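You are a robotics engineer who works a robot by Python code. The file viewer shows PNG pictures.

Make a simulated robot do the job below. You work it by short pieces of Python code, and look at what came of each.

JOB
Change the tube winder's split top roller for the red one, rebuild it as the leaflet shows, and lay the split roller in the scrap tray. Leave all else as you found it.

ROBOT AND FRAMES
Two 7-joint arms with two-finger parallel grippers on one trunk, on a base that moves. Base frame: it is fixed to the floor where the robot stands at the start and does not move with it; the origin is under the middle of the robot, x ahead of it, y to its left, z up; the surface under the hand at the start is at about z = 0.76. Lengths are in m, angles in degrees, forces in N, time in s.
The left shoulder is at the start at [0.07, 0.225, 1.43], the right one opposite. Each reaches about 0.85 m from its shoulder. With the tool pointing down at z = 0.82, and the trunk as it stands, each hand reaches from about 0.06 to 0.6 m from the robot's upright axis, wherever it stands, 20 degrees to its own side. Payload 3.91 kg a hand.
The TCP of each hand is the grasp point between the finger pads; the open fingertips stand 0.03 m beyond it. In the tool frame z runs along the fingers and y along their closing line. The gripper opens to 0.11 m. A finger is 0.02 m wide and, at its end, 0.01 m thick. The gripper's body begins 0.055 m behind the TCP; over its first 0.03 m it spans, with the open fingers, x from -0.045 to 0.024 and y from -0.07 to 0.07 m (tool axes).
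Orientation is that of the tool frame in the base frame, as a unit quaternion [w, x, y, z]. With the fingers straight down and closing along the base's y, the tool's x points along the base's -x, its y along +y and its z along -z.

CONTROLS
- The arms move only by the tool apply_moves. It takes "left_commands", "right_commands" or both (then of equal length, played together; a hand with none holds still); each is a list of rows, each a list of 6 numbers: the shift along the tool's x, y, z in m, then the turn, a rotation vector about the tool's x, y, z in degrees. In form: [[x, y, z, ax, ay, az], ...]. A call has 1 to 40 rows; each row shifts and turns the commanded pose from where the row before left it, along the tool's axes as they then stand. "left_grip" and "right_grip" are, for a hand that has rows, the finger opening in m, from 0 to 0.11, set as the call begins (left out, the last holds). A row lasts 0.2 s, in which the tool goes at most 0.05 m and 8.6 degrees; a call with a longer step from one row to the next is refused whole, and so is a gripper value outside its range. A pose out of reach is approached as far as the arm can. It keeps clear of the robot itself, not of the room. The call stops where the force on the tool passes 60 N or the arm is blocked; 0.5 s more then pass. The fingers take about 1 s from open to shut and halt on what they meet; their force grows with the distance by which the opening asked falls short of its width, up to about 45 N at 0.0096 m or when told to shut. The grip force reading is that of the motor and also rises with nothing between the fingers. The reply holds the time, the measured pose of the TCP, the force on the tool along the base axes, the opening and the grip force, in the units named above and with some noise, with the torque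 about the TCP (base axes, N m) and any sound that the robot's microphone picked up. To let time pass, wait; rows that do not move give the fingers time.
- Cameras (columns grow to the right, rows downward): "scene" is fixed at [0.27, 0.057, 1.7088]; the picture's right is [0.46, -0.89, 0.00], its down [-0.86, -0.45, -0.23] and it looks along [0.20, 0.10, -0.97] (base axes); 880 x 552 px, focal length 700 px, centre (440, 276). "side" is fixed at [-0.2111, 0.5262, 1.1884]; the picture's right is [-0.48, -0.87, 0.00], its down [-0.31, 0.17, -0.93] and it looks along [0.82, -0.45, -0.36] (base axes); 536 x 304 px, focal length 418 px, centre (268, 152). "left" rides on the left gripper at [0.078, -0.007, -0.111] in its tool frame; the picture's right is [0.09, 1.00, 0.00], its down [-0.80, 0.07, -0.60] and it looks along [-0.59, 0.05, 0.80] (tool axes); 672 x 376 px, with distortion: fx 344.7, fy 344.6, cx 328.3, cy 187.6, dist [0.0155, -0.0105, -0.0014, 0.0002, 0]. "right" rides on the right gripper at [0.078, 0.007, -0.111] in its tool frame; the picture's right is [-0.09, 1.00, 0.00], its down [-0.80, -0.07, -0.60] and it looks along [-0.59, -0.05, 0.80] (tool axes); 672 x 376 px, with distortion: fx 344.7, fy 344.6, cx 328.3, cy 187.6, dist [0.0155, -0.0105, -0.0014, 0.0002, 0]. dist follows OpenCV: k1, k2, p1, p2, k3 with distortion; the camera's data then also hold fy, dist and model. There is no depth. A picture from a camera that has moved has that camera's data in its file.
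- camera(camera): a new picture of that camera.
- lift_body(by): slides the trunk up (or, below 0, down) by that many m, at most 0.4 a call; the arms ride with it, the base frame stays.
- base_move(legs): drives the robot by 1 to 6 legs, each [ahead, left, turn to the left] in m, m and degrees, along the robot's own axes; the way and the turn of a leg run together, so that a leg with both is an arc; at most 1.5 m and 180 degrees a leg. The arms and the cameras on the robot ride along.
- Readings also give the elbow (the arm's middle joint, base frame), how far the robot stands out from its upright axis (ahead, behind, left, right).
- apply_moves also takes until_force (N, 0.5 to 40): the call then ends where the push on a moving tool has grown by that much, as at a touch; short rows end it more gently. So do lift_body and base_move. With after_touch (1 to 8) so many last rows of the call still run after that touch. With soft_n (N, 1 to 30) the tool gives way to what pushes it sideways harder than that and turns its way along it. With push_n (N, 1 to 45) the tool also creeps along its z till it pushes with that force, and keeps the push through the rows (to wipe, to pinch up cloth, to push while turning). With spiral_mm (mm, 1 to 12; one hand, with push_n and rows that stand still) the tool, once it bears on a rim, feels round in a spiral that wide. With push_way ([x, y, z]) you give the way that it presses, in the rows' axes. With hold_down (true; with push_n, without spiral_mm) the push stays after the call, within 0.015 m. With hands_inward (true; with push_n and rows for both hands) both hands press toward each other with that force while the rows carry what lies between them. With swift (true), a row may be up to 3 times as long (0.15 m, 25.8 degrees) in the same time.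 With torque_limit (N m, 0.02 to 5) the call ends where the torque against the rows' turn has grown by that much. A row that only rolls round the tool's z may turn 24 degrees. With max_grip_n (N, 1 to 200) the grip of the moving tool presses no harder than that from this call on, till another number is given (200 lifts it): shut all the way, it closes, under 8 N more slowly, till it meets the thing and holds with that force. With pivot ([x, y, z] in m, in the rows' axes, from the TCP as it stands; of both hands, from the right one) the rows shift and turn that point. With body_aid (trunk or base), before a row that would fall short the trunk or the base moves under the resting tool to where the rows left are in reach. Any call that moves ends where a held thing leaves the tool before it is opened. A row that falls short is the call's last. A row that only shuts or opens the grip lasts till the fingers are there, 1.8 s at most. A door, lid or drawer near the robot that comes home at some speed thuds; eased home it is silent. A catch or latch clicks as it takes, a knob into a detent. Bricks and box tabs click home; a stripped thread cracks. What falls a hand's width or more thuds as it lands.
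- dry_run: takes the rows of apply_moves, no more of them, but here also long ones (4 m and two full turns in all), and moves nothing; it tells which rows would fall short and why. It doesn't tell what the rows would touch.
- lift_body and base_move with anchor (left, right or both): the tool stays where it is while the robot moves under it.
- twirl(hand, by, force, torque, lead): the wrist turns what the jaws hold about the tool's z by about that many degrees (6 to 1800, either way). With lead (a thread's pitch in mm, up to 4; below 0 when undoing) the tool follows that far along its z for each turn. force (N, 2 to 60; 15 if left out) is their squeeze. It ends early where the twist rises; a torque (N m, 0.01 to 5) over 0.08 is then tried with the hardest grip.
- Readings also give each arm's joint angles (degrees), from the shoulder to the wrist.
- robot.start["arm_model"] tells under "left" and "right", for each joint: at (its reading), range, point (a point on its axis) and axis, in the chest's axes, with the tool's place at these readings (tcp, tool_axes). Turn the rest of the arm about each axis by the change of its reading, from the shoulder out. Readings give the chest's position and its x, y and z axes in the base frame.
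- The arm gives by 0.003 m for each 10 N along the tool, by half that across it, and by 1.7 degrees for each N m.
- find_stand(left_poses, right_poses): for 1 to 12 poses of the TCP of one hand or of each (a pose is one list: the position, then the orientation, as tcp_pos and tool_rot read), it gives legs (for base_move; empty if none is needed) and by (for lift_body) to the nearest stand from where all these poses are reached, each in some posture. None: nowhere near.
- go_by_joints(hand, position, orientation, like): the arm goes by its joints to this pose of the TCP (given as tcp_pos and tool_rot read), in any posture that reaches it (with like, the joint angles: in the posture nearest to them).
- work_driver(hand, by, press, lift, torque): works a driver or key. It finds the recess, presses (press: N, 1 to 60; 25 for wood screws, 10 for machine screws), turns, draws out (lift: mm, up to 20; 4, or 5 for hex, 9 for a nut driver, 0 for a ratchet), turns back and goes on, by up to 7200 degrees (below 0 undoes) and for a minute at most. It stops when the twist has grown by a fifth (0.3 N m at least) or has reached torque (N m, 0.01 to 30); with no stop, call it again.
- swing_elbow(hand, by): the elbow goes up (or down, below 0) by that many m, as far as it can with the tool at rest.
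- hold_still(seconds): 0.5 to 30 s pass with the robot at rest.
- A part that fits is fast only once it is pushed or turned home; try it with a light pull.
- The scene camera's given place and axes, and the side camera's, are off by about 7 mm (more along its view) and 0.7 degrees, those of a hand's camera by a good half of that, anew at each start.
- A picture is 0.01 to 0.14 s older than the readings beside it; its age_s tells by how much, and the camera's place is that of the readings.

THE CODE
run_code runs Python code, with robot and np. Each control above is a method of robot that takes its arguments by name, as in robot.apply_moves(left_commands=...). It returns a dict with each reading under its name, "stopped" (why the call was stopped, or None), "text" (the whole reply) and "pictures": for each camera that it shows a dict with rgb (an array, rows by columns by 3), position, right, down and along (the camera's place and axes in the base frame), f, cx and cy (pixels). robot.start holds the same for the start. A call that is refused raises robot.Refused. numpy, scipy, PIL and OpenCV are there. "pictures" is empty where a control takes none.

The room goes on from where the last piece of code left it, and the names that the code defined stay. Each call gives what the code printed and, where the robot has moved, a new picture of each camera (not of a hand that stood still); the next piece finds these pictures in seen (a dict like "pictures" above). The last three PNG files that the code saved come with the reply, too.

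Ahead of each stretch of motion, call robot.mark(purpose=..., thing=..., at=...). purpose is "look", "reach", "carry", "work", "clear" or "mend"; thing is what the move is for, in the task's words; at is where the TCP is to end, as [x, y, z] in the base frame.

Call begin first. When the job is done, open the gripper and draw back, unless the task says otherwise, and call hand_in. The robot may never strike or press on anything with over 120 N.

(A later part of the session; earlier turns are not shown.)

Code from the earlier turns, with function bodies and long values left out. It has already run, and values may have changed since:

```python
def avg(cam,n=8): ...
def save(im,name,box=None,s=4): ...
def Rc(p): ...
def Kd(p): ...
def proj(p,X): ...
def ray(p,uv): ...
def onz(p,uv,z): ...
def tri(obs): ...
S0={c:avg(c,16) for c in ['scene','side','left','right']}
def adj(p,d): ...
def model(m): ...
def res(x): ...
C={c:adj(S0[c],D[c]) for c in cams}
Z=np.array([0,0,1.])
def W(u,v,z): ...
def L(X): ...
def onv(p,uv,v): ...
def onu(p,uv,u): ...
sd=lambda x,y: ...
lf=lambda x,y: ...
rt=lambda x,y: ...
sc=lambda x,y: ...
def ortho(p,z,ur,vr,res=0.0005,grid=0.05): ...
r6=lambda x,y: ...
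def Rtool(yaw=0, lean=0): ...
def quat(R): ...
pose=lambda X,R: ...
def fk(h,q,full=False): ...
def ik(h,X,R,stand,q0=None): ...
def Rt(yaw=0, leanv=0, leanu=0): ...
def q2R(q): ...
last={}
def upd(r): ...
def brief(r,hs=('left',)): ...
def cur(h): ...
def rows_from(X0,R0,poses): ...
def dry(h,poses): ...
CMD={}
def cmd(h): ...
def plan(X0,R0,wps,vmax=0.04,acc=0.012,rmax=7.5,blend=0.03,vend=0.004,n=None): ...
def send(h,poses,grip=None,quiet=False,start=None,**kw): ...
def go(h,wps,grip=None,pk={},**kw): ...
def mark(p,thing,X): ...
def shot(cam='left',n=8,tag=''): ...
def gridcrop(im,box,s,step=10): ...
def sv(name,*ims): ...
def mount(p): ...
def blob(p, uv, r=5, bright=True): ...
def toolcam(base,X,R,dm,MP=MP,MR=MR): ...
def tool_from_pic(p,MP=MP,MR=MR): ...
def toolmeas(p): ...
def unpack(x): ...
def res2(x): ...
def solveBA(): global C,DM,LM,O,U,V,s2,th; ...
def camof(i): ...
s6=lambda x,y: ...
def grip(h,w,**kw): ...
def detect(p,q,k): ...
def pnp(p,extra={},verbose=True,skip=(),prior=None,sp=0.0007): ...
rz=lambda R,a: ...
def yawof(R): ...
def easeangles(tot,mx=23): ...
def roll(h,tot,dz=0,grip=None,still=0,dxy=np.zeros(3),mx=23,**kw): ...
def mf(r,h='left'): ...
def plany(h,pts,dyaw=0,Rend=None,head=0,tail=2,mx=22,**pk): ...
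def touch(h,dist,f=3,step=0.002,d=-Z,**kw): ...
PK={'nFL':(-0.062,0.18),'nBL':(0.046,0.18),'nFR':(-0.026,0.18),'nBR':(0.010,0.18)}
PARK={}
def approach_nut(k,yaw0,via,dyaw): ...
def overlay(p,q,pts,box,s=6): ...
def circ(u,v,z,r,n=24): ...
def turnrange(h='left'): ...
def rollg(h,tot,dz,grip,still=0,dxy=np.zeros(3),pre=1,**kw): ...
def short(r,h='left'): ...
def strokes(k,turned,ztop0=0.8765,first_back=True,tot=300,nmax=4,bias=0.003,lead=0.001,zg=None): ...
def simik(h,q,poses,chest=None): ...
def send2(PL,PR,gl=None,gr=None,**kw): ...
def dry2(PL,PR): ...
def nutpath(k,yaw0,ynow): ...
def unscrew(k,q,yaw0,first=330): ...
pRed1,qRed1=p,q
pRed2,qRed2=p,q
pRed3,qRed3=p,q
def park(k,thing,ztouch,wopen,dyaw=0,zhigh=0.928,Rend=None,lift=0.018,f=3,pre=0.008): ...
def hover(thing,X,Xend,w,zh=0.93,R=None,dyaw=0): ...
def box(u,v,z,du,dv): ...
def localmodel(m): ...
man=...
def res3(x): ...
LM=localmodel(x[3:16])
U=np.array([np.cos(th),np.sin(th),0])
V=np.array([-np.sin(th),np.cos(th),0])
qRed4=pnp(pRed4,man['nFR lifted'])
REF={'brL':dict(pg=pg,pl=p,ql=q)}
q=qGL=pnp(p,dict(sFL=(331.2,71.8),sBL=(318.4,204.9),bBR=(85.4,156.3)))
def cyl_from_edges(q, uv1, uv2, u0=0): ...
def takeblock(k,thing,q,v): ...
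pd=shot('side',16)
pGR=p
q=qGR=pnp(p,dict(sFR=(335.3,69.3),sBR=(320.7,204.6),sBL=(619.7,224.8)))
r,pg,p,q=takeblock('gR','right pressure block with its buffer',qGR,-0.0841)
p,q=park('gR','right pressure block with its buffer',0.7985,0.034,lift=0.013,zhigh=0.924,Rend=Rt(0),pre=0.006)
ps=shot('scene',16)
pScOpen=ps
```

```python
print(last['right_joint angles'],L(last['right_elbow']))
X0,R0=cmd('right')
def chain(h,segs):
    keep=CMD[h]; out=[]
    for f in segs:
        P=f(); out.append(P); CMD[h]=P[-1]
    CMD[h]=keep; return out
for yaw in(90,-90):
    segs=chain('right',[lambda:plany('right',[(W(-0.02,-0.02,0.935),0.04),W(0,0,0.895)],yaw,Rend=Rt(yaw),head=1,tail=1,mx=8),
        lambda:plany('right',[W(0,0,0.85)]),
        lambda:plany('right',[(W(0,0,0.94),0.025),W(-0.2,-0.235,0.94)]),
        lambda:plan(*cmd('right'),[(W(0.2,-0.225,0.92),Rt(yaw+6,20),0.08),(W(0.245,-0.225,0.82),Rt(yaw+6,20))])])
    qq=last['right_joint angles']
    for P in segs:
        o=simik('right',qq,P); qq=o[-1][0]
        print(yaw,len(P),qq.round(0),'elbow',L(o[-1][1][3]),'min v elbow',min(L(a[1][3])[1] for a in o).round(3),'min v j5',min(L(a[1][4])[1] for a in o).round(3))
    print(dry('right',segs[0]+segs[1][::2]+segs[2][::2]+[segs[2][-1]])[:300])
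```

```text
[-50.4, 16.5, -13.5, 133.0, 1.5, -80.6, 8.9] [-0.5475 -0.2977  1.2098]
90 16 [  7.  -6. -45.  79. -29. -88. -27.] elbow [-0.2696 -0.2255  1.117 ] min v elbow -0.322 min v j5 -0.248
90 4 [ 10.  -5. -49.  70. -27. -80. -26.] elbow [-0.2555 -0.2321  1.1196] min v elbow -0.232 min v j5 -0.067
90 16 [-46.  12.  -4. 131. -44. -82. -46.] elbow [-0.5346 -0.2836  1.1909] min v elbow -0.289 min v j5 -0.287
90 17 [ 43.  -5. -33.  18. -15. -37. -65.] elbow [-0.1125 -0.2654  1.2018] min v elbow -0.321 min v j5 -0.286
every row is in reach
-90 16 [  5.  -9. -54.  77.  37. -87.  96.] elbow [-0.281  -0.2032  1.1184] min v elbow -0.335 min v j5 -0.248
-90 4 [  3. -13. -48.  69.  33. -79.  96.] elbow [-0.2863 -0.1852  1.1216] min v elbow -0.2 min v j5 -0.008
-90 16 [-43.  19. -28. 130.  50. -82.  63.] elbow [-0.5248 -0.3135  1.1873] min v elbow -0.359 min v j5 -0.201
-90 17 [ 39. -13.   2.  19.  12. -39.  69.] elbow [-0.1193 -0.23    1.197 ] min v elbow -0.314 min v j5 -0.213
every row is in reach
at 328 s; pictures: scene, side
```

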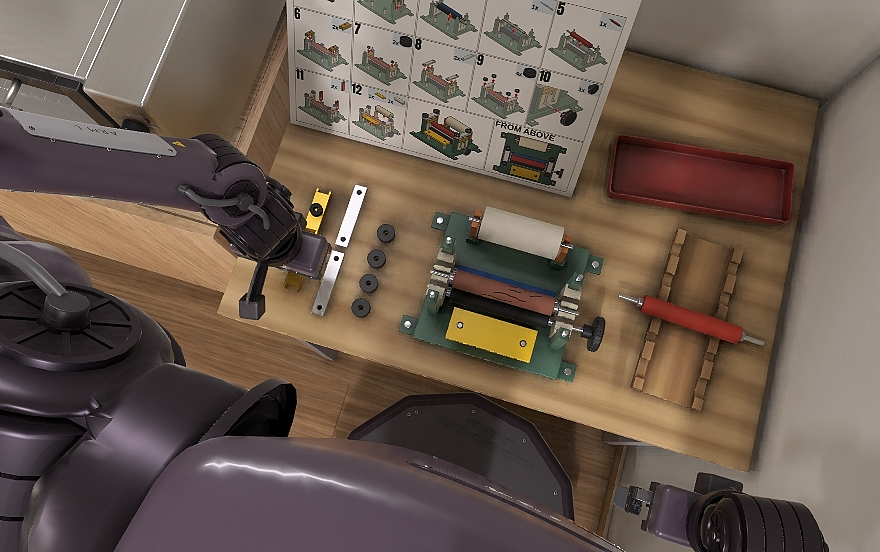

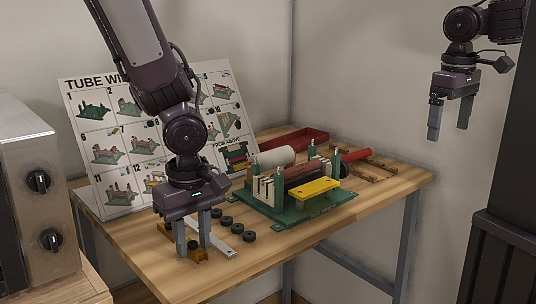

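```python
sv('a.png',gridcrop(S0['scene']['rgb'],(760,20,880,140),6),gridcrop(S0['side']['rgb'],(260,20,380,140),6))
for via,head in[((-0.08,-0.215),1),((-0.05,-0.21),1),((-0.03,-0.2),1),((-0.08,-0.19),0)]:
    segs=chain('right',[lambda:plany('right',[(W(*via,0.94),0.08),(W(-0.005,-0.01,0.93),0.03),W(0,0,0.895)],90,Rend=Rt(90),head=head,tail=1,mx=8),
        lambda:plany('right',[W(0,0,0.85)]),
        lambda:plany('right',[(W(0,0,0.94),0.025),W(-0.2,-0.235,0.94)])])
    qq=last['right_joint angles']
    for P in segs:
        o=simik('right',qq,P); qq=o[-1][0]
        print(via,len(P),qq.round(0),'elbow',L(o[-1][1][3]),'min v elbow',min(L(a[1][3])[1] for a in o).round(3),'min v j5',min(L(a[1][4])[1] for a in o).round(3))
```

```text
(-0.08, -0.215) 16 [  7.  -6. -45.  79. -28. -88. -27.] elbow [-0.2701 -0.2255  1.1169] min v elbow -0.291 min v j5 -0.25
(-0.08, -0.215) 4 [ 10.  -5. -49.  70. -26. -80. -27.] elbow [-0.2563 -0.2318  1.1194] min v elbow -0.232 min v j5 -0.067
(-0.08, -0.215) 16 [-46.  12.  -4. 131. -43. -82. -47.] elbow [-0.5353 -0.284   1.1915] min v elbow -0.29 min v j5 -0.286
(-0.05, -0.21) 16 [  7.  -6. -45.  79. -28. -88. -28.] elbow [-0.2704 -0.2255  1.1169] min v elbow -0.291 min v j5 -0.25
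(-0.05, -0.21) 4 [ 10.  -5. -49.  70. -26. -80. -27.] elbow [-0.2566 -0.2317  1.1193] min v elbow -0.232 min v j5 -0.066
(-0.05, -0.21) 16 [-46.  12.  -4. 131. -42. -82. -47.] elbow [-0.5356 -0.2842  1.1918] min v elbow -0.29 min v j5 -0.286
(-0.03, -0.2) 16 [  7.  -6. -45.  79. -28. -88. -28.] elbow [-0.2705 -0.2255  1.1168] min v elbow -0.291 min v j5 -0.249
(-0.03, -0.2) 4 [ 10.  -5. -49.  70. -25. -80. -27.] elbow [-0.2568 -0.2316  1.1193] min v elbow -0.232 min v j5 -0.066
(-0.03, -0.2) 16 [-46.  12.  -4. 131. -42. -82. -47.] elbow [-0.5357 -0.2843  1.192 ] min v elbow -0.291 min v j5 -0.285
(-0.08, -0.19) 15 [  7.  -6. -45.  79. -28. -88. -28.] elbow [-0.2702 -0.2255  1.1169] min v elbow -0.294 min v j5 -0.25
(-0.08, -0.19) 4 [ 10.  -5. -49.  70. -26. -80. -27.] elbow [-0.2564 -0.2318  1.1194] min v elbow -0.232 min v j5 -0.067
(-0.08, -0.19) 16 [-46.  12.  -4. 131. -43. -82. -47.] elbow [-0.5353 -0.2841  1.1916] min v elbow -0.29 min v j5 -0.286
at 328 s; pictures: a.png
```

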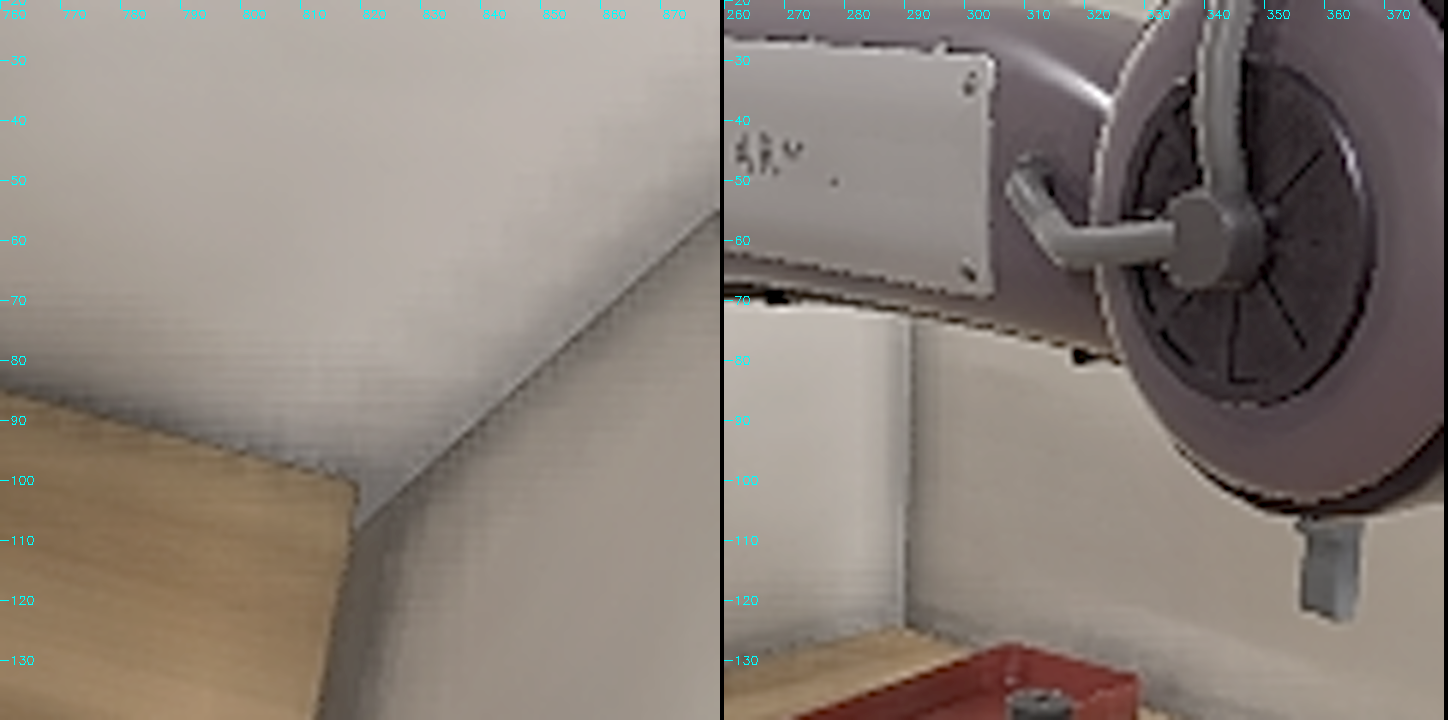

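```python
for z in(0.8,0.9,1.0):
    a=L(onz(C['scene'],[(880,55),(821,107)],z)); print(z,a)
a=L(onz(C['scene'],[(880,55)],0.5))[0][:2]; b=L(C['scene']['position'])[:2]; c=L(C['side']['position'])[:2]; d=L(C['side']['position']+ray(C['side'],[(290.5,90)])[0])[:2]
t=np.linalg.solve(np.array([a-b,-(d-c)]).T,c-b); print('wall corner',b+t[0]*(a-b))
P=plany('right',[(W(-0.08,-0.21,0.94),0.08),(W(-0.005,-0.01,0.93),0.03),W(0,0,0.89)],90,Rend=Rt(90),head=1,tail=1,mx=8)
d=dry('right',P); assert 'every row' in d,d
mark('reach','split top roller',W(0,0,0.85))
r=send('right',P,0.042); print(L(r['right_elbow']))
pr=shot('right',8,'split hover')
Xs,Rs=np.array(robot.start['right_tcp_pos']),q2R(robot.start['right_tool_rot'])
MPr=Rs.T@(C['right']['position']-Xs); MRr=Rc(C['right'])@Rs; print(MPr)
qr=toolcam(pr,*cur('right'),np.zeros(6),MPr,MRr)
pts=[W(s*0.012,v,0.827) for s in(-1,1) for v in np.linspace(-0.066,0.066,7)]+[W(*LM[k]) for k in LM if k[0] in 'bys']
Xr,Rr=cur('right'); pts+=[Xr+Rr@np.array([a*0.01,b*0.021,0.03]) for a in(-1,1) for b in(-1,1)]
sv('a.png',overlay(pr,qr,pts,(150,0,520,260),4))
```

```text
0.8 [[ 0.4939 -0.4252  0.8   ]
 [ 0.3898 -0.358   0.8   ]]
0.9 [[ 0.418  -0.3761  0.9   ]
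 [ 0.3253 -0.3162  0.9   ]]
1.0 [[ 0.342  -0.3269  1.    ]
 [ 0.2608 -0.2745  1.    ]]
wall corner [ 0.4337 -0.3863]
right L [-0.0012  0.0007  0.8927] F [0.5, 0.3, -0.5] M [0.05, -0.07, -0.01] w 0.0417 gf 0.1 q [5.3, -4.8, -48.0, 81.2, -12.2, -88.0, -40.2]
t 333.2 stopped None chest [0.1337, -0.0165, 1.4085]
right joints allow a turn about the tool's z of: [80.0, -260.0]
   meas-cmd mm [-1.2  0.7  2.7] deg [-0.06 -0.25 -0.22] rows 16
[-0.2791 -0.2302  1.116 ]
[ 0.0798  0.0117 -0.1082]
at 333 s; pictures: scene, right, side, a.png
```

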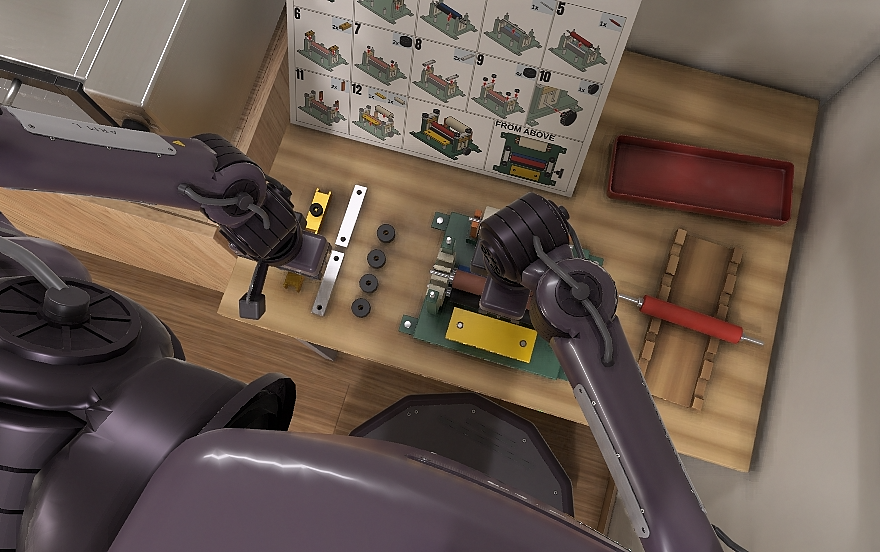

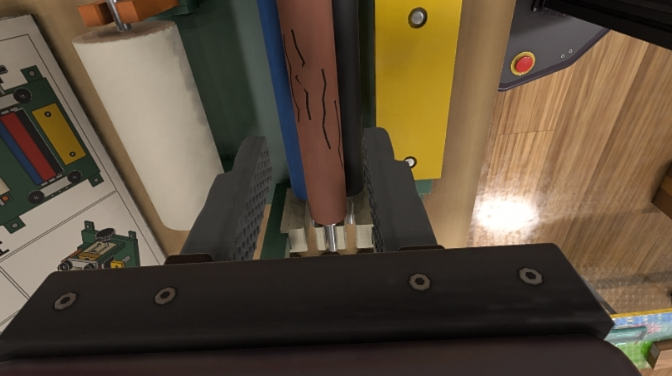

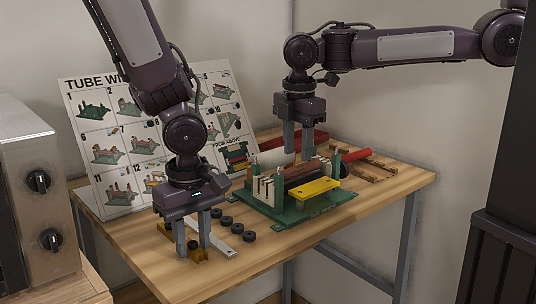

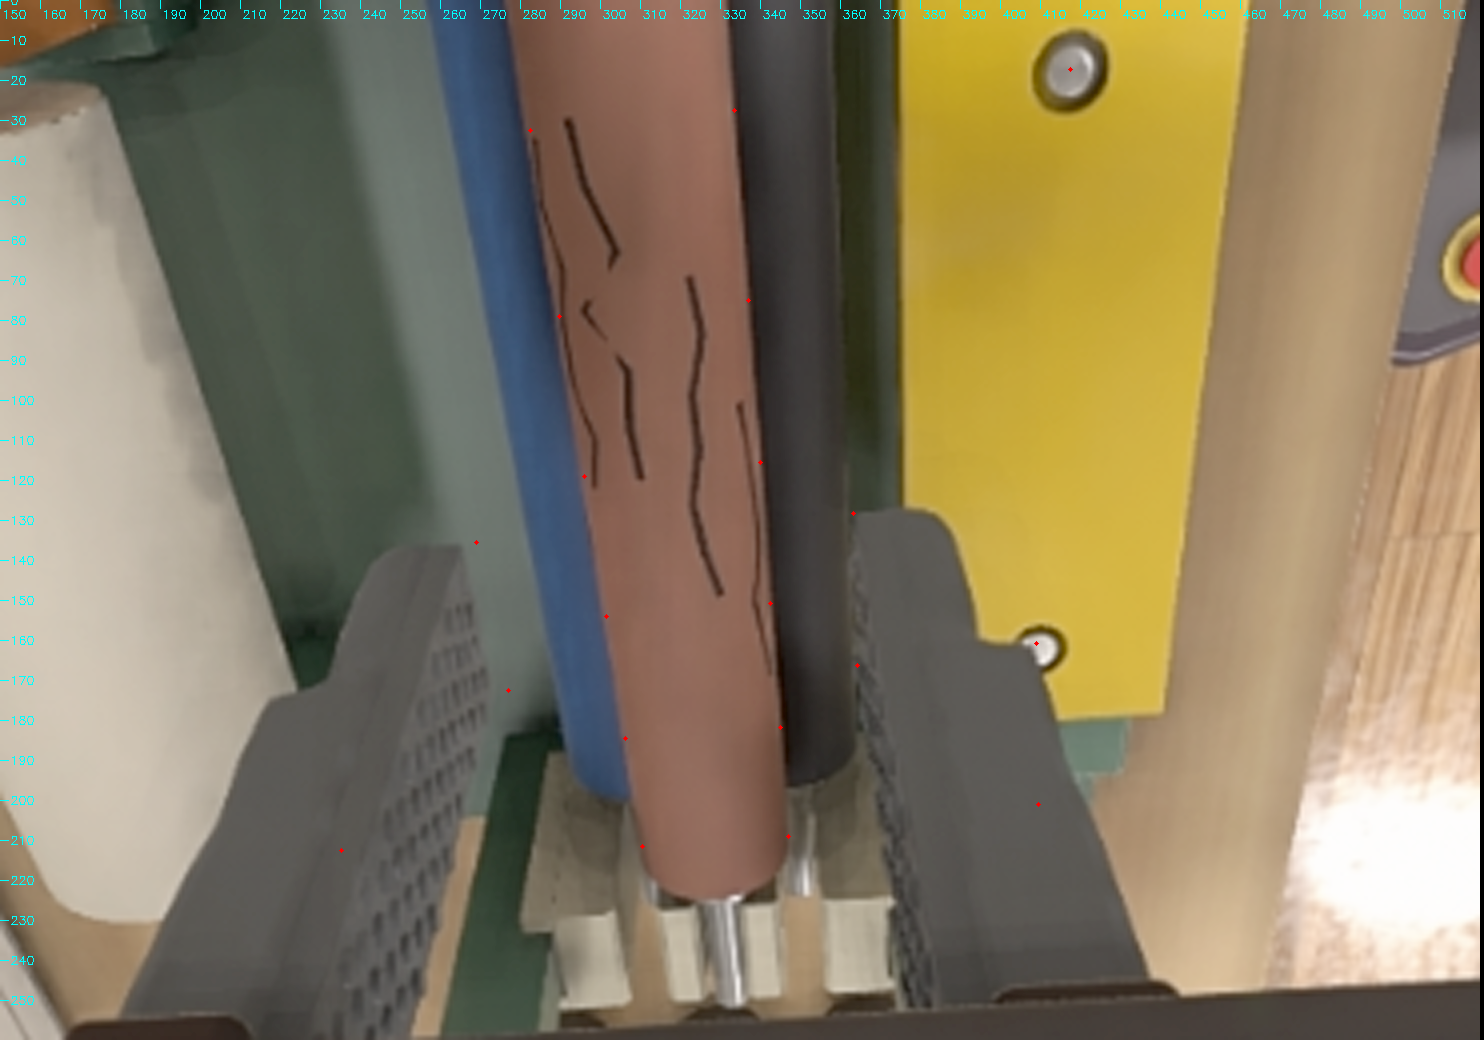

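```python
Xr,Rr=cur('right'); CMD['right']=(Xr+U*0.0008,Rr)
Xg=W(-0.0003,0,0.8505)
mark('reach','split top roller',Xg)
r=go('right',[(Xg,Rt(90))],0.038,quiet=True); short(r,'right')
r=upd(robot.apply_moves(right_commands=[[0]*6],right_grip=0.0,max_grip_n=35)); short(r,'right')
assert 0.02<r['right_grip_width']<0.027
mark('carry','split top roller',Xg+Z*0.06)
r=touch('right',0.015,f=10,step=0.005,d=Z,quiet=True); short(r,'right')
pr=shot('right',8,'split lifted'); sv('a.png',gridcrop(pr['rgb'],(230,0,430,260),4))
pd=shot('side',16); sv('b.png',gridcrop(pd['rgb'],(240,125,360,210),10))
```

```text
t 334.6 [-0.0001 -0.0009  0.8489] F [ 0.4  0.  -0.5] M [-0.01, -0.02, -0.01] w 0.0376 q [7.0, -5.2, -48.9, 72.7, -11.9, -81.1, -40.3]  []
  t 336.0 [-0.0005 -0.001   0.8492] F [0.25 0.03 0.14] M [0.03, -0.03, 0.02] w 0.0231 q [6.9, -5.0, -49.2, 73.1, -11.8, -81.0, -40.1]  []
  t 337.0 [-0.0012 -0.0007  0.8647] F [-0.7 -0.7 -1.1] M [0.0, 0.02, -0.01] w 0.0231 q [6.3, -4.9, -48.4, 76.1, -12.4, -83.6, -40.2]  []
at 337 s; pictures: scene, right, side, a.png, b.png
```

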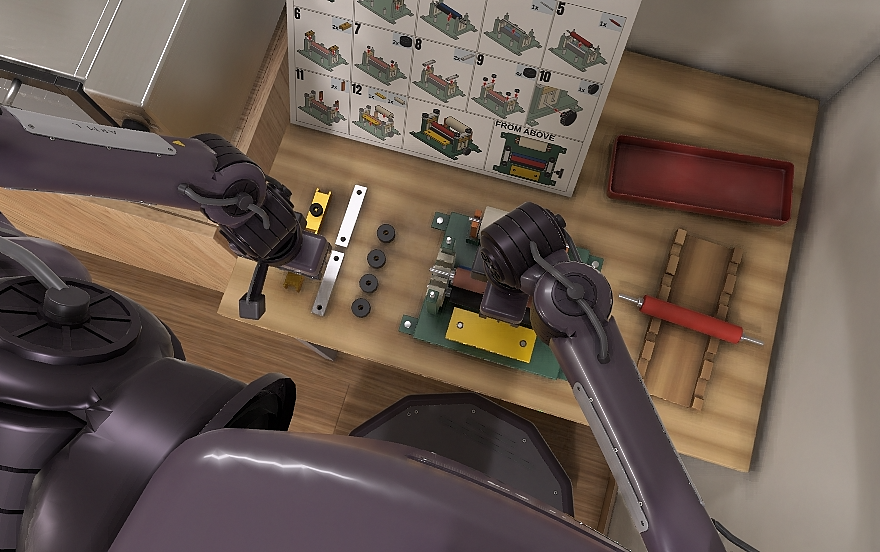

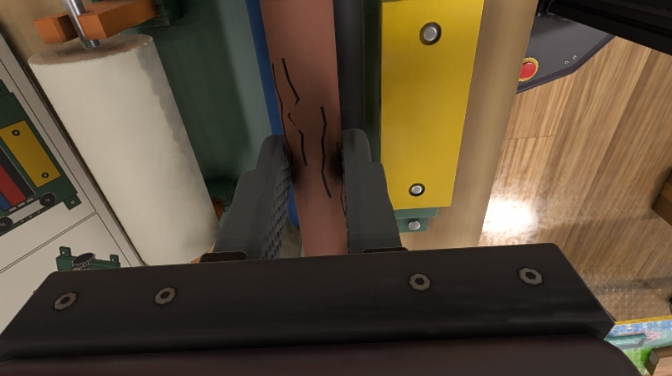

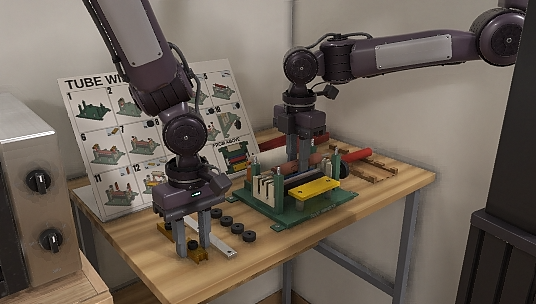

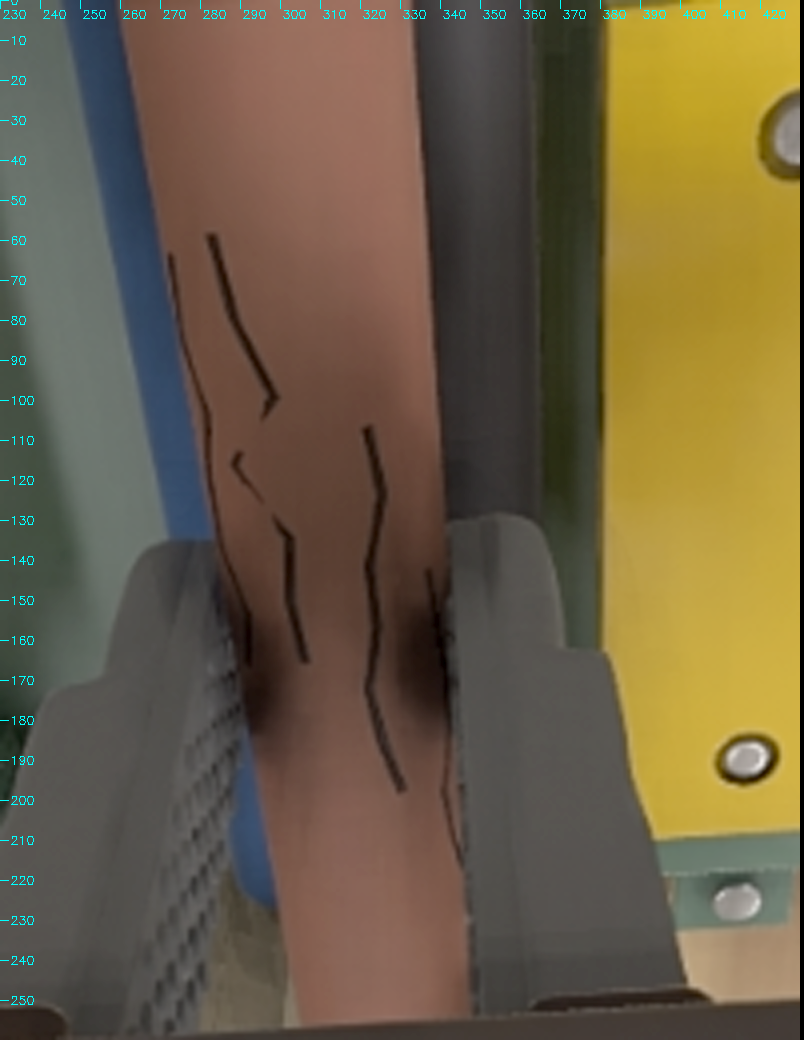

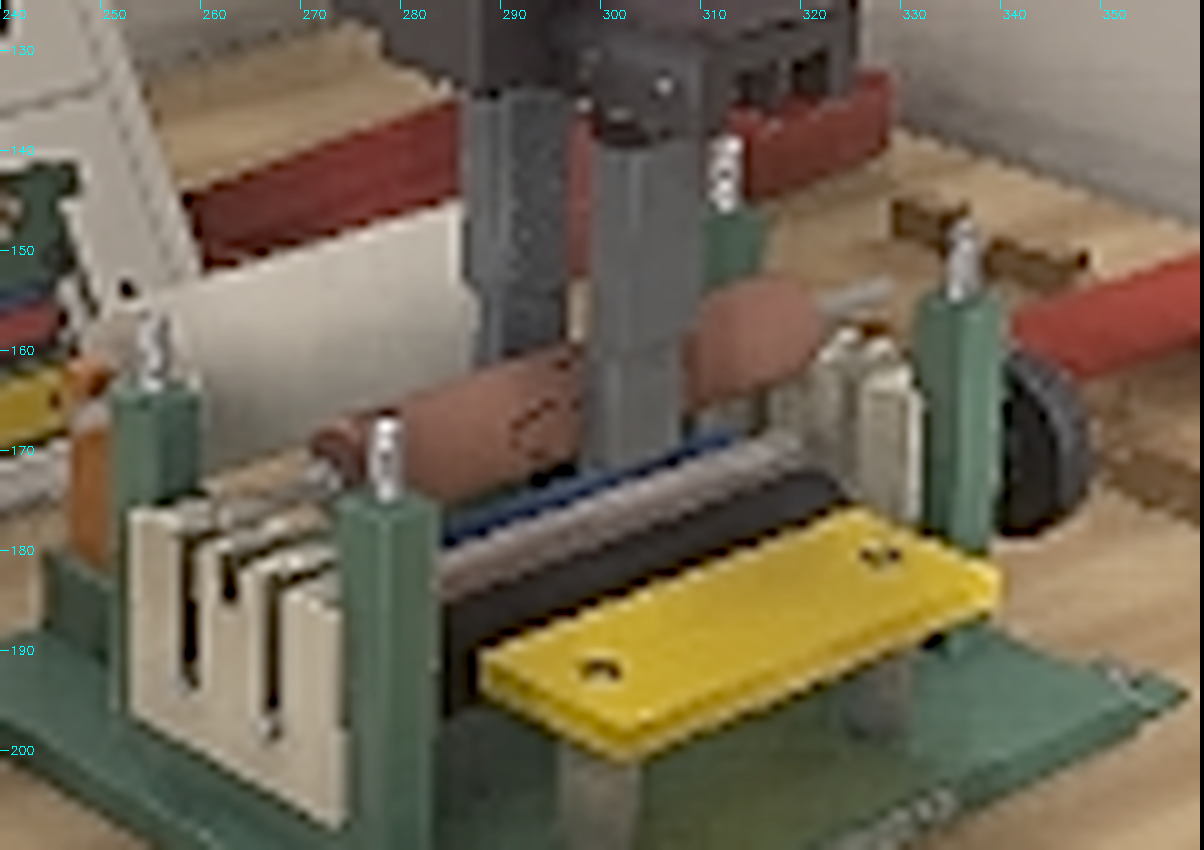

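```python
qRed1=pnp(pRed1,verbose=False); qRed2=pnp(pRed2,man['nFR hover'],verbose=False); qRed3=pnp(pRed3,verbose=False)
sv('a.png',gridcrop(pRed1['rgb'],(150,20,235,80),9),gridcrop(pRed2['rgb'],(105,20,190,95),9))
sv('b.png',gridcrop(pRed3['rgb'],(145,115,225,175),9),gridcrop(pGR['rgb'],(165,105,245,160),9))
sv('c.png',gridcrop(pScOpen['rgb'],(612,285,672,325),12),gridcrop(pScOpen['rgb'],(715,315,775,355),12))
```

```text
at 337 s; pictures: a.png, b.png, c.png
```

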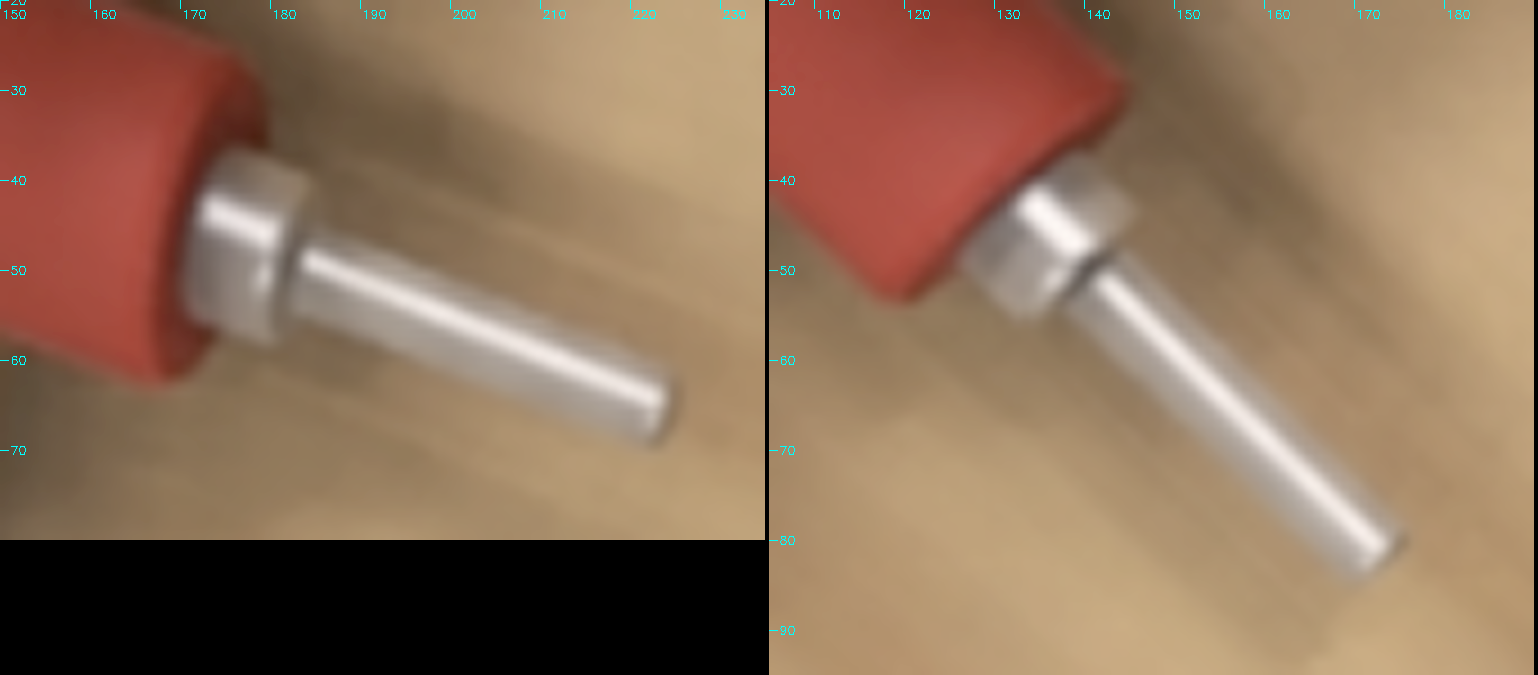

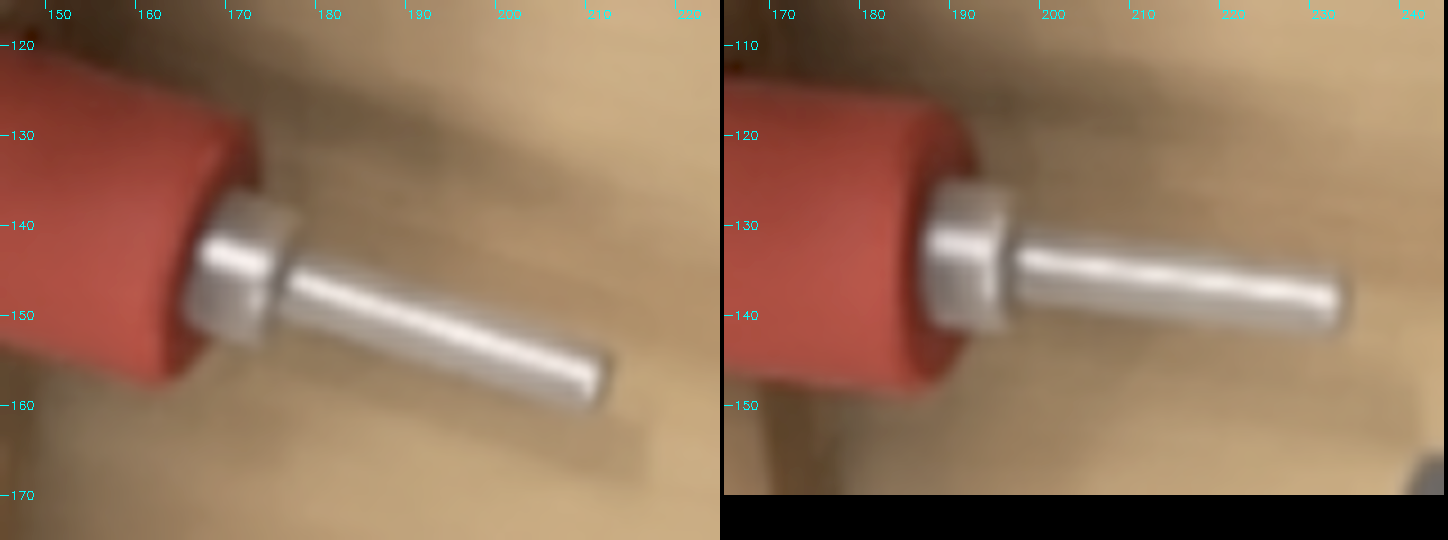

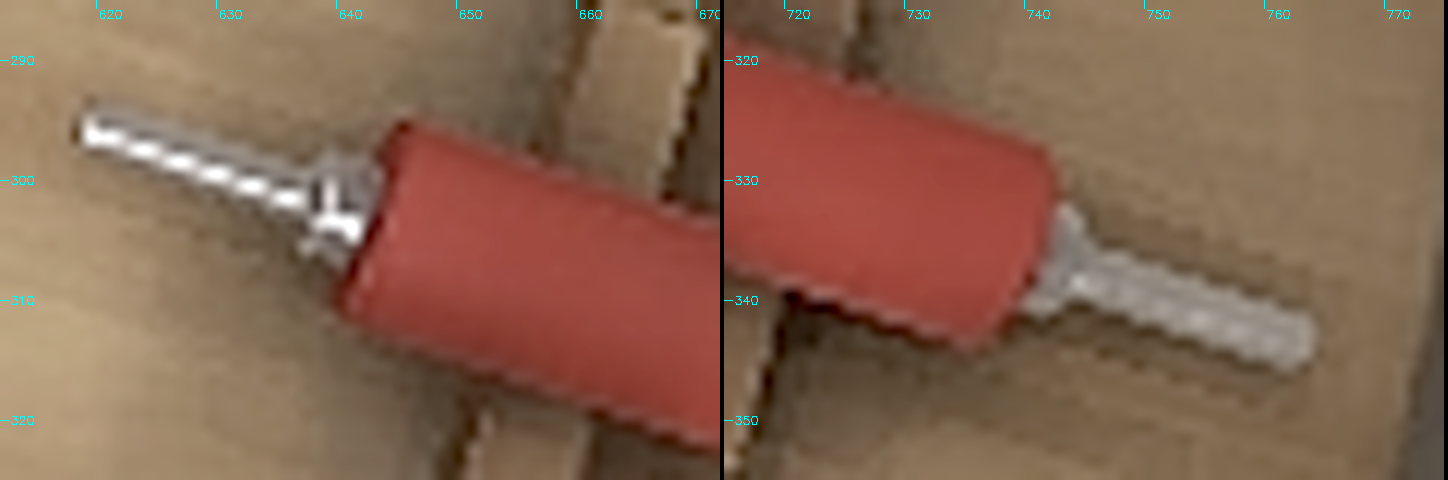

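```python
def trip(o):
    X,e=tri([(a,np.array(b)) for a,b in o]); print(L(X),[tuple(x) for x in np.array(e).tolist()]); return X
tip=trip([(qRed1,(224,65.8)),(qRed2,(172.8,82)),(qRed3,(211.7,157.2)),(qGR,(233.8,138.4)),(qRed4,(242.3,162.9))])
col=trip([(qRed1,(182,48.8)),(qRed2,(139.8,49.5)),(qRed3,(175.7,146)),(qGR,(196.3,134)),(qRed4,(209.3,159.7))])
end=trip([(qRed1,(172.3,44.5)),(qRed2,(132,41.6)),(qRed3,(167,143.3)),(qGR,(187.7,132.7)),(qRed4,(202.8,158.7))])
zr=np.mean([tip[2],col[2],end[2]])
e=L(onz(C['scene'],[(618.6,295.3),(763.8,343.9),(643.5,303.3),(739,335.7)],zr)); print('scene',e,np.linalg.norm(e[0]-e[1]),np.linalg.norm(e[2]-e[3]),np.degrees(np.arctan2(e[0,0]-e[1,0],e[0,1]-e[1,1])))
print('hand far end',L(onz(qRed4,[(41,141.3),(120,149.5)],zr)), 'right cam',L(onz(C['right'],[r6(1235,714),r6(132,915)],zr)))
e=L(onz(C['scene'],[(430,270.8),(578.5,314.7),(453.7,279),(553,308)],0.827)); print('split in scene',e,np.linalg.norm(e[0]-e[1]),np.linalg.norm(e[2]-e[3]))
print('split R end',L(onz(qGR,[(300.5,107.3),(350,110),(359.3,110.5)],0.827)),'split L end',L(onz(qGL,[(351,111.8),(304,108),(293,106)],0.827)))
print('rack',L(onz(C['scene'],[(680,230),(736,248),(637,389),(697,408)],0.78)))
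```

```text
[ 0.0501 -0.1501  0.7826] [(0.1, -0.0), (0.3, -0.1), (0.0, -0.1), (0.1, 0.6), (-0.3, -0.2)]
[ 0.0475 -0.1768  0.7851] [(-0.3, -0.4), (0.0, 0.1), (-0.4, -0.1), (0.2, 0.5), (0.4, -0.2)]
[ 0.047  -0.1826  0.7853] [(-0.2, -0.3), (0.1, 0.1), (0.1, -0.2), (0.4, 0.6), (-0.3, -0.2)]
scene [[ 0.0499 -0.1503  0.7843]
 [ 0.0404 -0.3492  0.7843]
 [ 0.0487 -0.1848  0.7843]
 [ 0.0419 -0.3158  0.7843]] 0.19914873812764877 0.1311317810975408 2.7398886369434634
hand far end [[ 0.0418 -0.3135  0.7843]
 [ 0.0443 -0.2507  0.7843]] right cam [[ 0.0498 -0.1501  0.7843]
 [ 0.0396 -0.3476  0.7843]]
split in scene [[ 0.0009  0.0991  0.827 ]
 [-0.0005 -0.0992  0.827 ]
 [-0.0008  0.0665  0.827 ]
 [-0.0013 -0.0659  0.827 ]] 0.19827123018530643 0.13242787912127651
split R end [[ 0.0011 -0.0993  0.827 ]
 [ 0.0001 -0.0706  0.827 ]
 [-0.0001 -0.0652  0.827 ]] split L end [[ 0.0004  0.0994  0.827 ]
 [ 0.0005  0.0717  0.827 ]
 [-0.0001  0.0653  0.827 ]]
rack [[ 0.1647 -0.2112  0.78  ]
 [ 0.1612 -0.2901  0.78  ]
 [-0.0642 -0.203   0.78  ]
 [-0.066  -0.2833  0.78  ]]
at 337 s; pictures: none, as the robot has not moved
```

```python
P=plany('right',[(W(0,0,0.938),0.02),W(-0.2,-0.232,0.94)])
o=simik('right',last['right_joint angles'],P); print(o[-1][0].round(0),min(L(a[1][3])[1] for a in o),min(L(a[1][4])[1] for a in o))
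print(np.array([L(a) for a,b in P]).round(3)[:9])
d=dry('right',P); assert 'every row' in d,d
assert min(L(a[1][3])[1] for a in o)>-0.302
mark('carry','split top roller',P[-1][0])
r=send('right',P,quiet=True); short(r,'right'); print(L(r['right_elbow']))
RC=W(0.0452,-0.2491,0.7848); RY=-2.8; LEAN=15; GZ=0.0235
def Rroll(yaw): return rz(Rt(-90,0,LEAN),yaw)
Rg=Rroll(RY); Xg=RC-Rg[:,2]*GZ; Xh=Xg-Rg[:,2]*0.04
X0,R0=cmd('left')
PLr=plan(X0,R0,[(np.r_[X0[:2],0.93],rz(R0,-12),0.09),(W(0.04,-0.19,0.935),Rg,0.05),(Xh,Rg)])
print(len(PLr),np.array([np.r_[L(a),yawof(b)] for a,b in PLr]).round(3))
o=simik('left',last['left_joint angles'],PLr+[(Xg,Rg)]); print(o[-1][0].round(0),L(o[-1][1][3]),L(o[-1][1][4]))
print(dry('left',PLr+[(Xg,Rg)]))
```

```text
[-49.  16.  -9. 132. -21. -81. -62.] -0.3137836914262548 -0.26638279338166093
[[-0.    -0.     0.875]
 [-0.     0.     0.896]
 [-0.    -0.     0.92 ]
 [-0.004 -0.004  0.934]
 [-0.014 -0.016  0.938]
 [-0.031 -0.036  0.938]
 [-0.055 -0.064  0.939]
 [-0.08  -0.093  0.939]
 [-0.106 -0.123  0.939]]
Traceback (most recent call last):
  File "code60", line 6, in <module>
    assert min(L(a[1][3])[1] for a in o)>-0.302
           ^^^^^^^^^^^^^^^^^^^^^^^^^^^^^^^^^^^^
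AssertionError
at 337 s; pictures: scene, side
```

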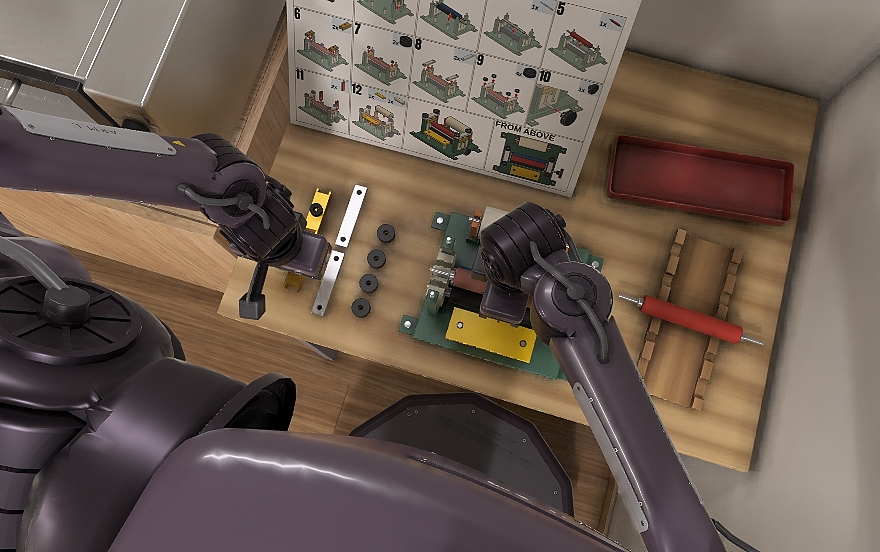

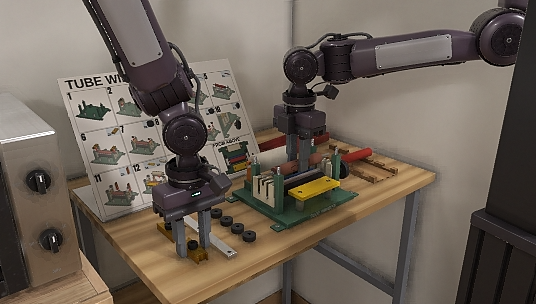

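```python
P=plany('right',[(W(0,0,0.938),0.02),(W(-0.07,-0.205,0.94),0.08),W(-0.2,-0.236,0.94)])
o=simik('right',last['right_joint angles'],P); print(o[-1][0].round(0),min(L(a[1][3])[1] for a in o),min(L(a[1][4])[1] for a in o))
d=dry('right',P); assert 'every row' in d,d
assert min(L(a[1][3])[1] for a in o)>-0.302
mark('carry','split top roller',P[-1][0])
r=send('right',P,quiet=True); short(r,'right'); print(L(r['right_elbow']))
RC=W(0.0452,-0.2491,0.7848); RY=-2.8; LEAN=15; GZ=0.0235
def Rroll(yaw): return rz(Rt(-90,0,LEAN),yaw)
Rg=Rroll(RY); Xg=RC-Rg[:,2]*GZ; Xh=Xg-Rg[:,2]*0.04
X0,R0=cmd('left')
PLr=plan(X0,R0,[(np.r_[X0[:2],0.93],R0,0.09),(W(0.04,-0.19,0.935),Rg,0.05),(Xh,Rg)])
print(len(PLr),np.array([np.r_[L(a),yawof(b)] for a,b in PLr]).round(3))
o=simik('left',last['left_joint angles'],PLr+[(Xg,Rg)]); print(o[-1][0].round(0),L(o[-1][1][3]),L(o[-1][1][4]))
print(dry('left',PLr+[(Xg,Rg)]))
pScEmpty=shot('scene',16); sv('a.png',gridcrop(pScEmpty['rgb'],(415,225,610,345),7))
```

```text
[-49.  14.  -7. 132. -23. -81. -63.] -0.2902930300893893 -0.27016517126119394
  t 340.6 [-0.2003 -0.2369  0.9399] F [ 0.5 -0.3 -2.3] M [-0.01, -0.03, 0.02] w 0.0231 q [-49.0, 15.0, -7.7, 132.2, -24.0, -80.8, -60.9]  []
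[-0.547  -0.2972  1.2053]
27 [[ -0.035   0.279   0.808   0.   ]
 [ -0.035   0.279   0.829   0.   ]
 [ -0.034   0.277   0.86    0.   ]
 [ -0.033   0.269   0.89    0.   ]
 [ -0.031   0.253   0.91    0.   ]
 [ -0.029   0.24    0.92   -0.19 ]
 [ -0.027   0.233   0.923  -3.743]
 [ -0.025   0.22    0.927  -9.237]
 [ -0.022   0.199   0.931 -15.404]
 [ -0.017   0.17    0.931 -21.383]
 [ -0.012   0.134   0.932 -28.467]
 [ -0.006   0.097   0.932 -35.559]
 [ -0.      0.061   0.932 -42.66 ]
 [  0.006   0.025   0.933 -49.778]
 [  0.012  -0.011   0.933 -56.922]
 [  0.017  -0.047   0.933 -64.097]
 [  0.023  -0.084   0.934 -71.31 ]
 [  0.029  -0.119   0.934 -78.424]
 [  0.033  -0.145   0.934 -83.889]
 [  0.035  -0.16    0.933 -88.73 ]
 [  0.036  -0.168   0.931 -92.404]
 [  0.039  -0.182   0.924 -92.8  ]
 [  0.042  -0.201   0.907 -92.8  ]
 [  0.043  -0.215   0.884 -92.8  ]
 [  0.045  -0.224   0.865 -92.8  ]
 [  0.046  -0.23    0.853 -92.8  ]
 [  0.046  -0.233   0.846 -92.8  ]]
[  49.  -18. -102.   26.  -43.   -8.   48.] [-0.0597  0.0356  1.2237] [ 0.0565 -0.1686  1.0611]
every row is in reach
at 341 s; pictures: scene, right, side, a.png
```

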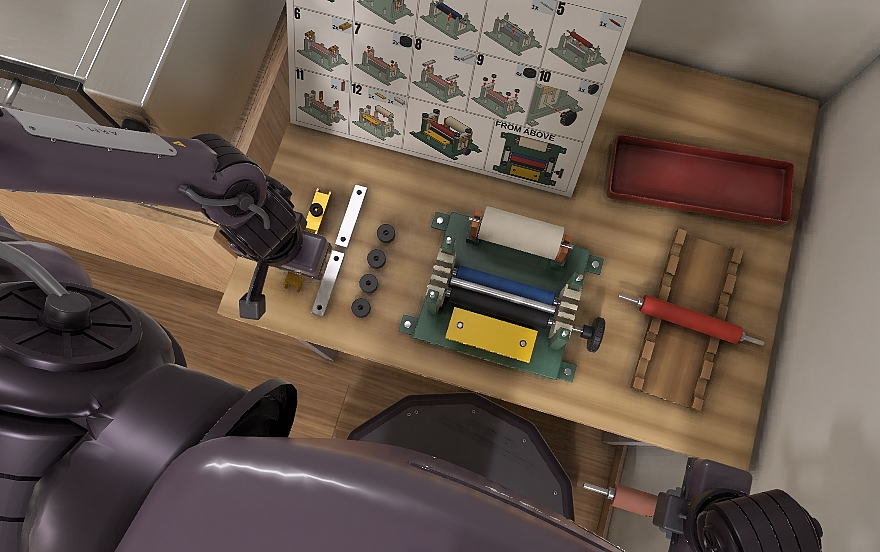

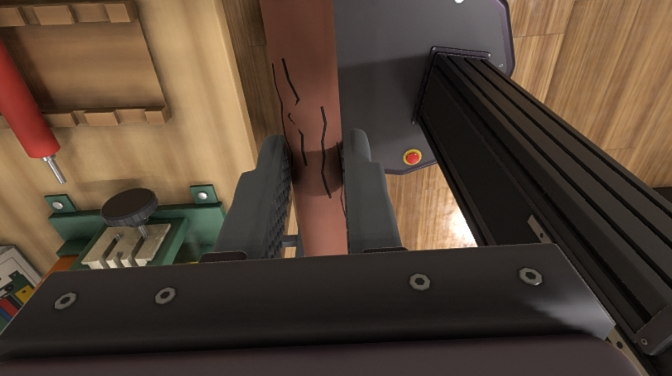

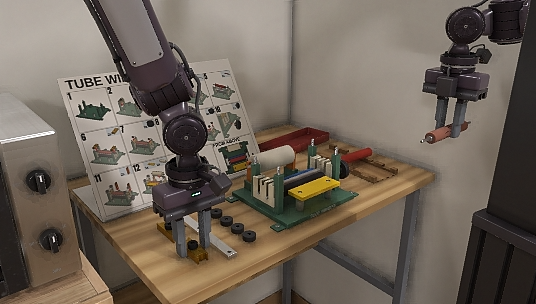

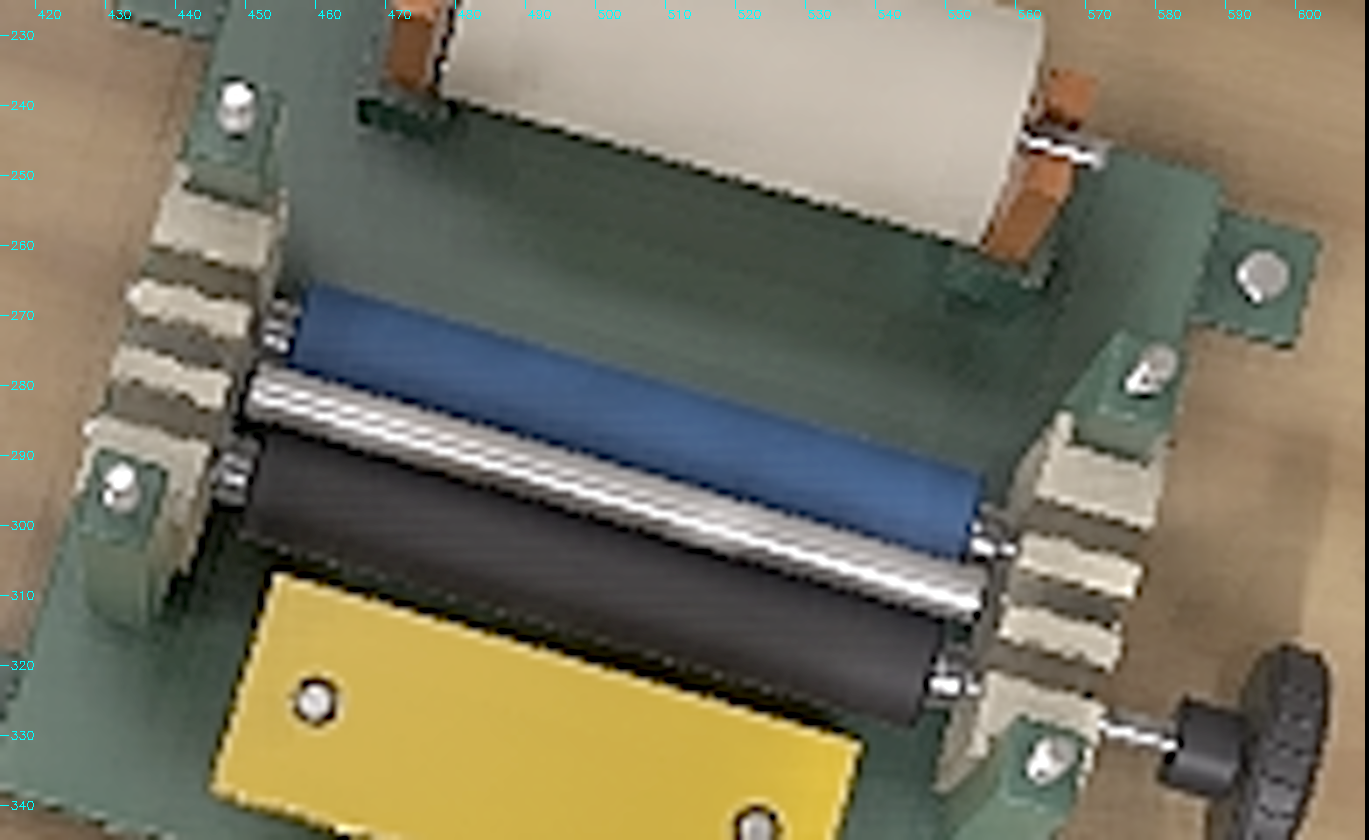

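```python
mark('reach','red roller',Xg)
r=send('left',PLr,0.04)
p=pRH=shot(tag='red hover'); q=qRH=pnp(p)
dvec=rz(np.eye(3),RY)@V; nvec=rz(np.eye(3),RY)@U
pts=[RC+dvec*t+nvec*s*0.012 for s in(-1,1) for t in np.linspace(-0.0657,0.0657,7)]+[RC+dvec*t for t in(-0.099,0.099,-0.0718,0.0718)]
sv('a.png',overlay(p,q,pts,(230,0,430,260),5))
pd=shot('side',12); sv('b.png',gridcrop(pd['rgb'],(290,70,420,200),7))
```

```text
left L [ 0.0463 -0.2313  0.8487] F [0.4, 0.5, 0.0] M [-0.03, -0.02, 0.02] w 0.0396 gf 0.0 q [53.2, -5.3, -97.8, 49.7, -48.3, -16.5, 54.6]
t 347.0 stopped None chest [0.1314, -0.0212, 1.407]
left joints allow a turn about the tool's z of: [270.0, -160.0]
   meas-cmd mm [0.3 1.4 2.6] deg [-0.08  0.01  0.05] rows 27
pnp [ 0.0462 -0.2316  0.8479] d mm [0. 0. 0.] rot [0. 0. 0.] [] res px [] | true-cmd mm [0.2 1.1 1.8] [-0.11  0.05  0.1 ]
at 347 s; pictures: scene, left, side, a.png, b.png
```

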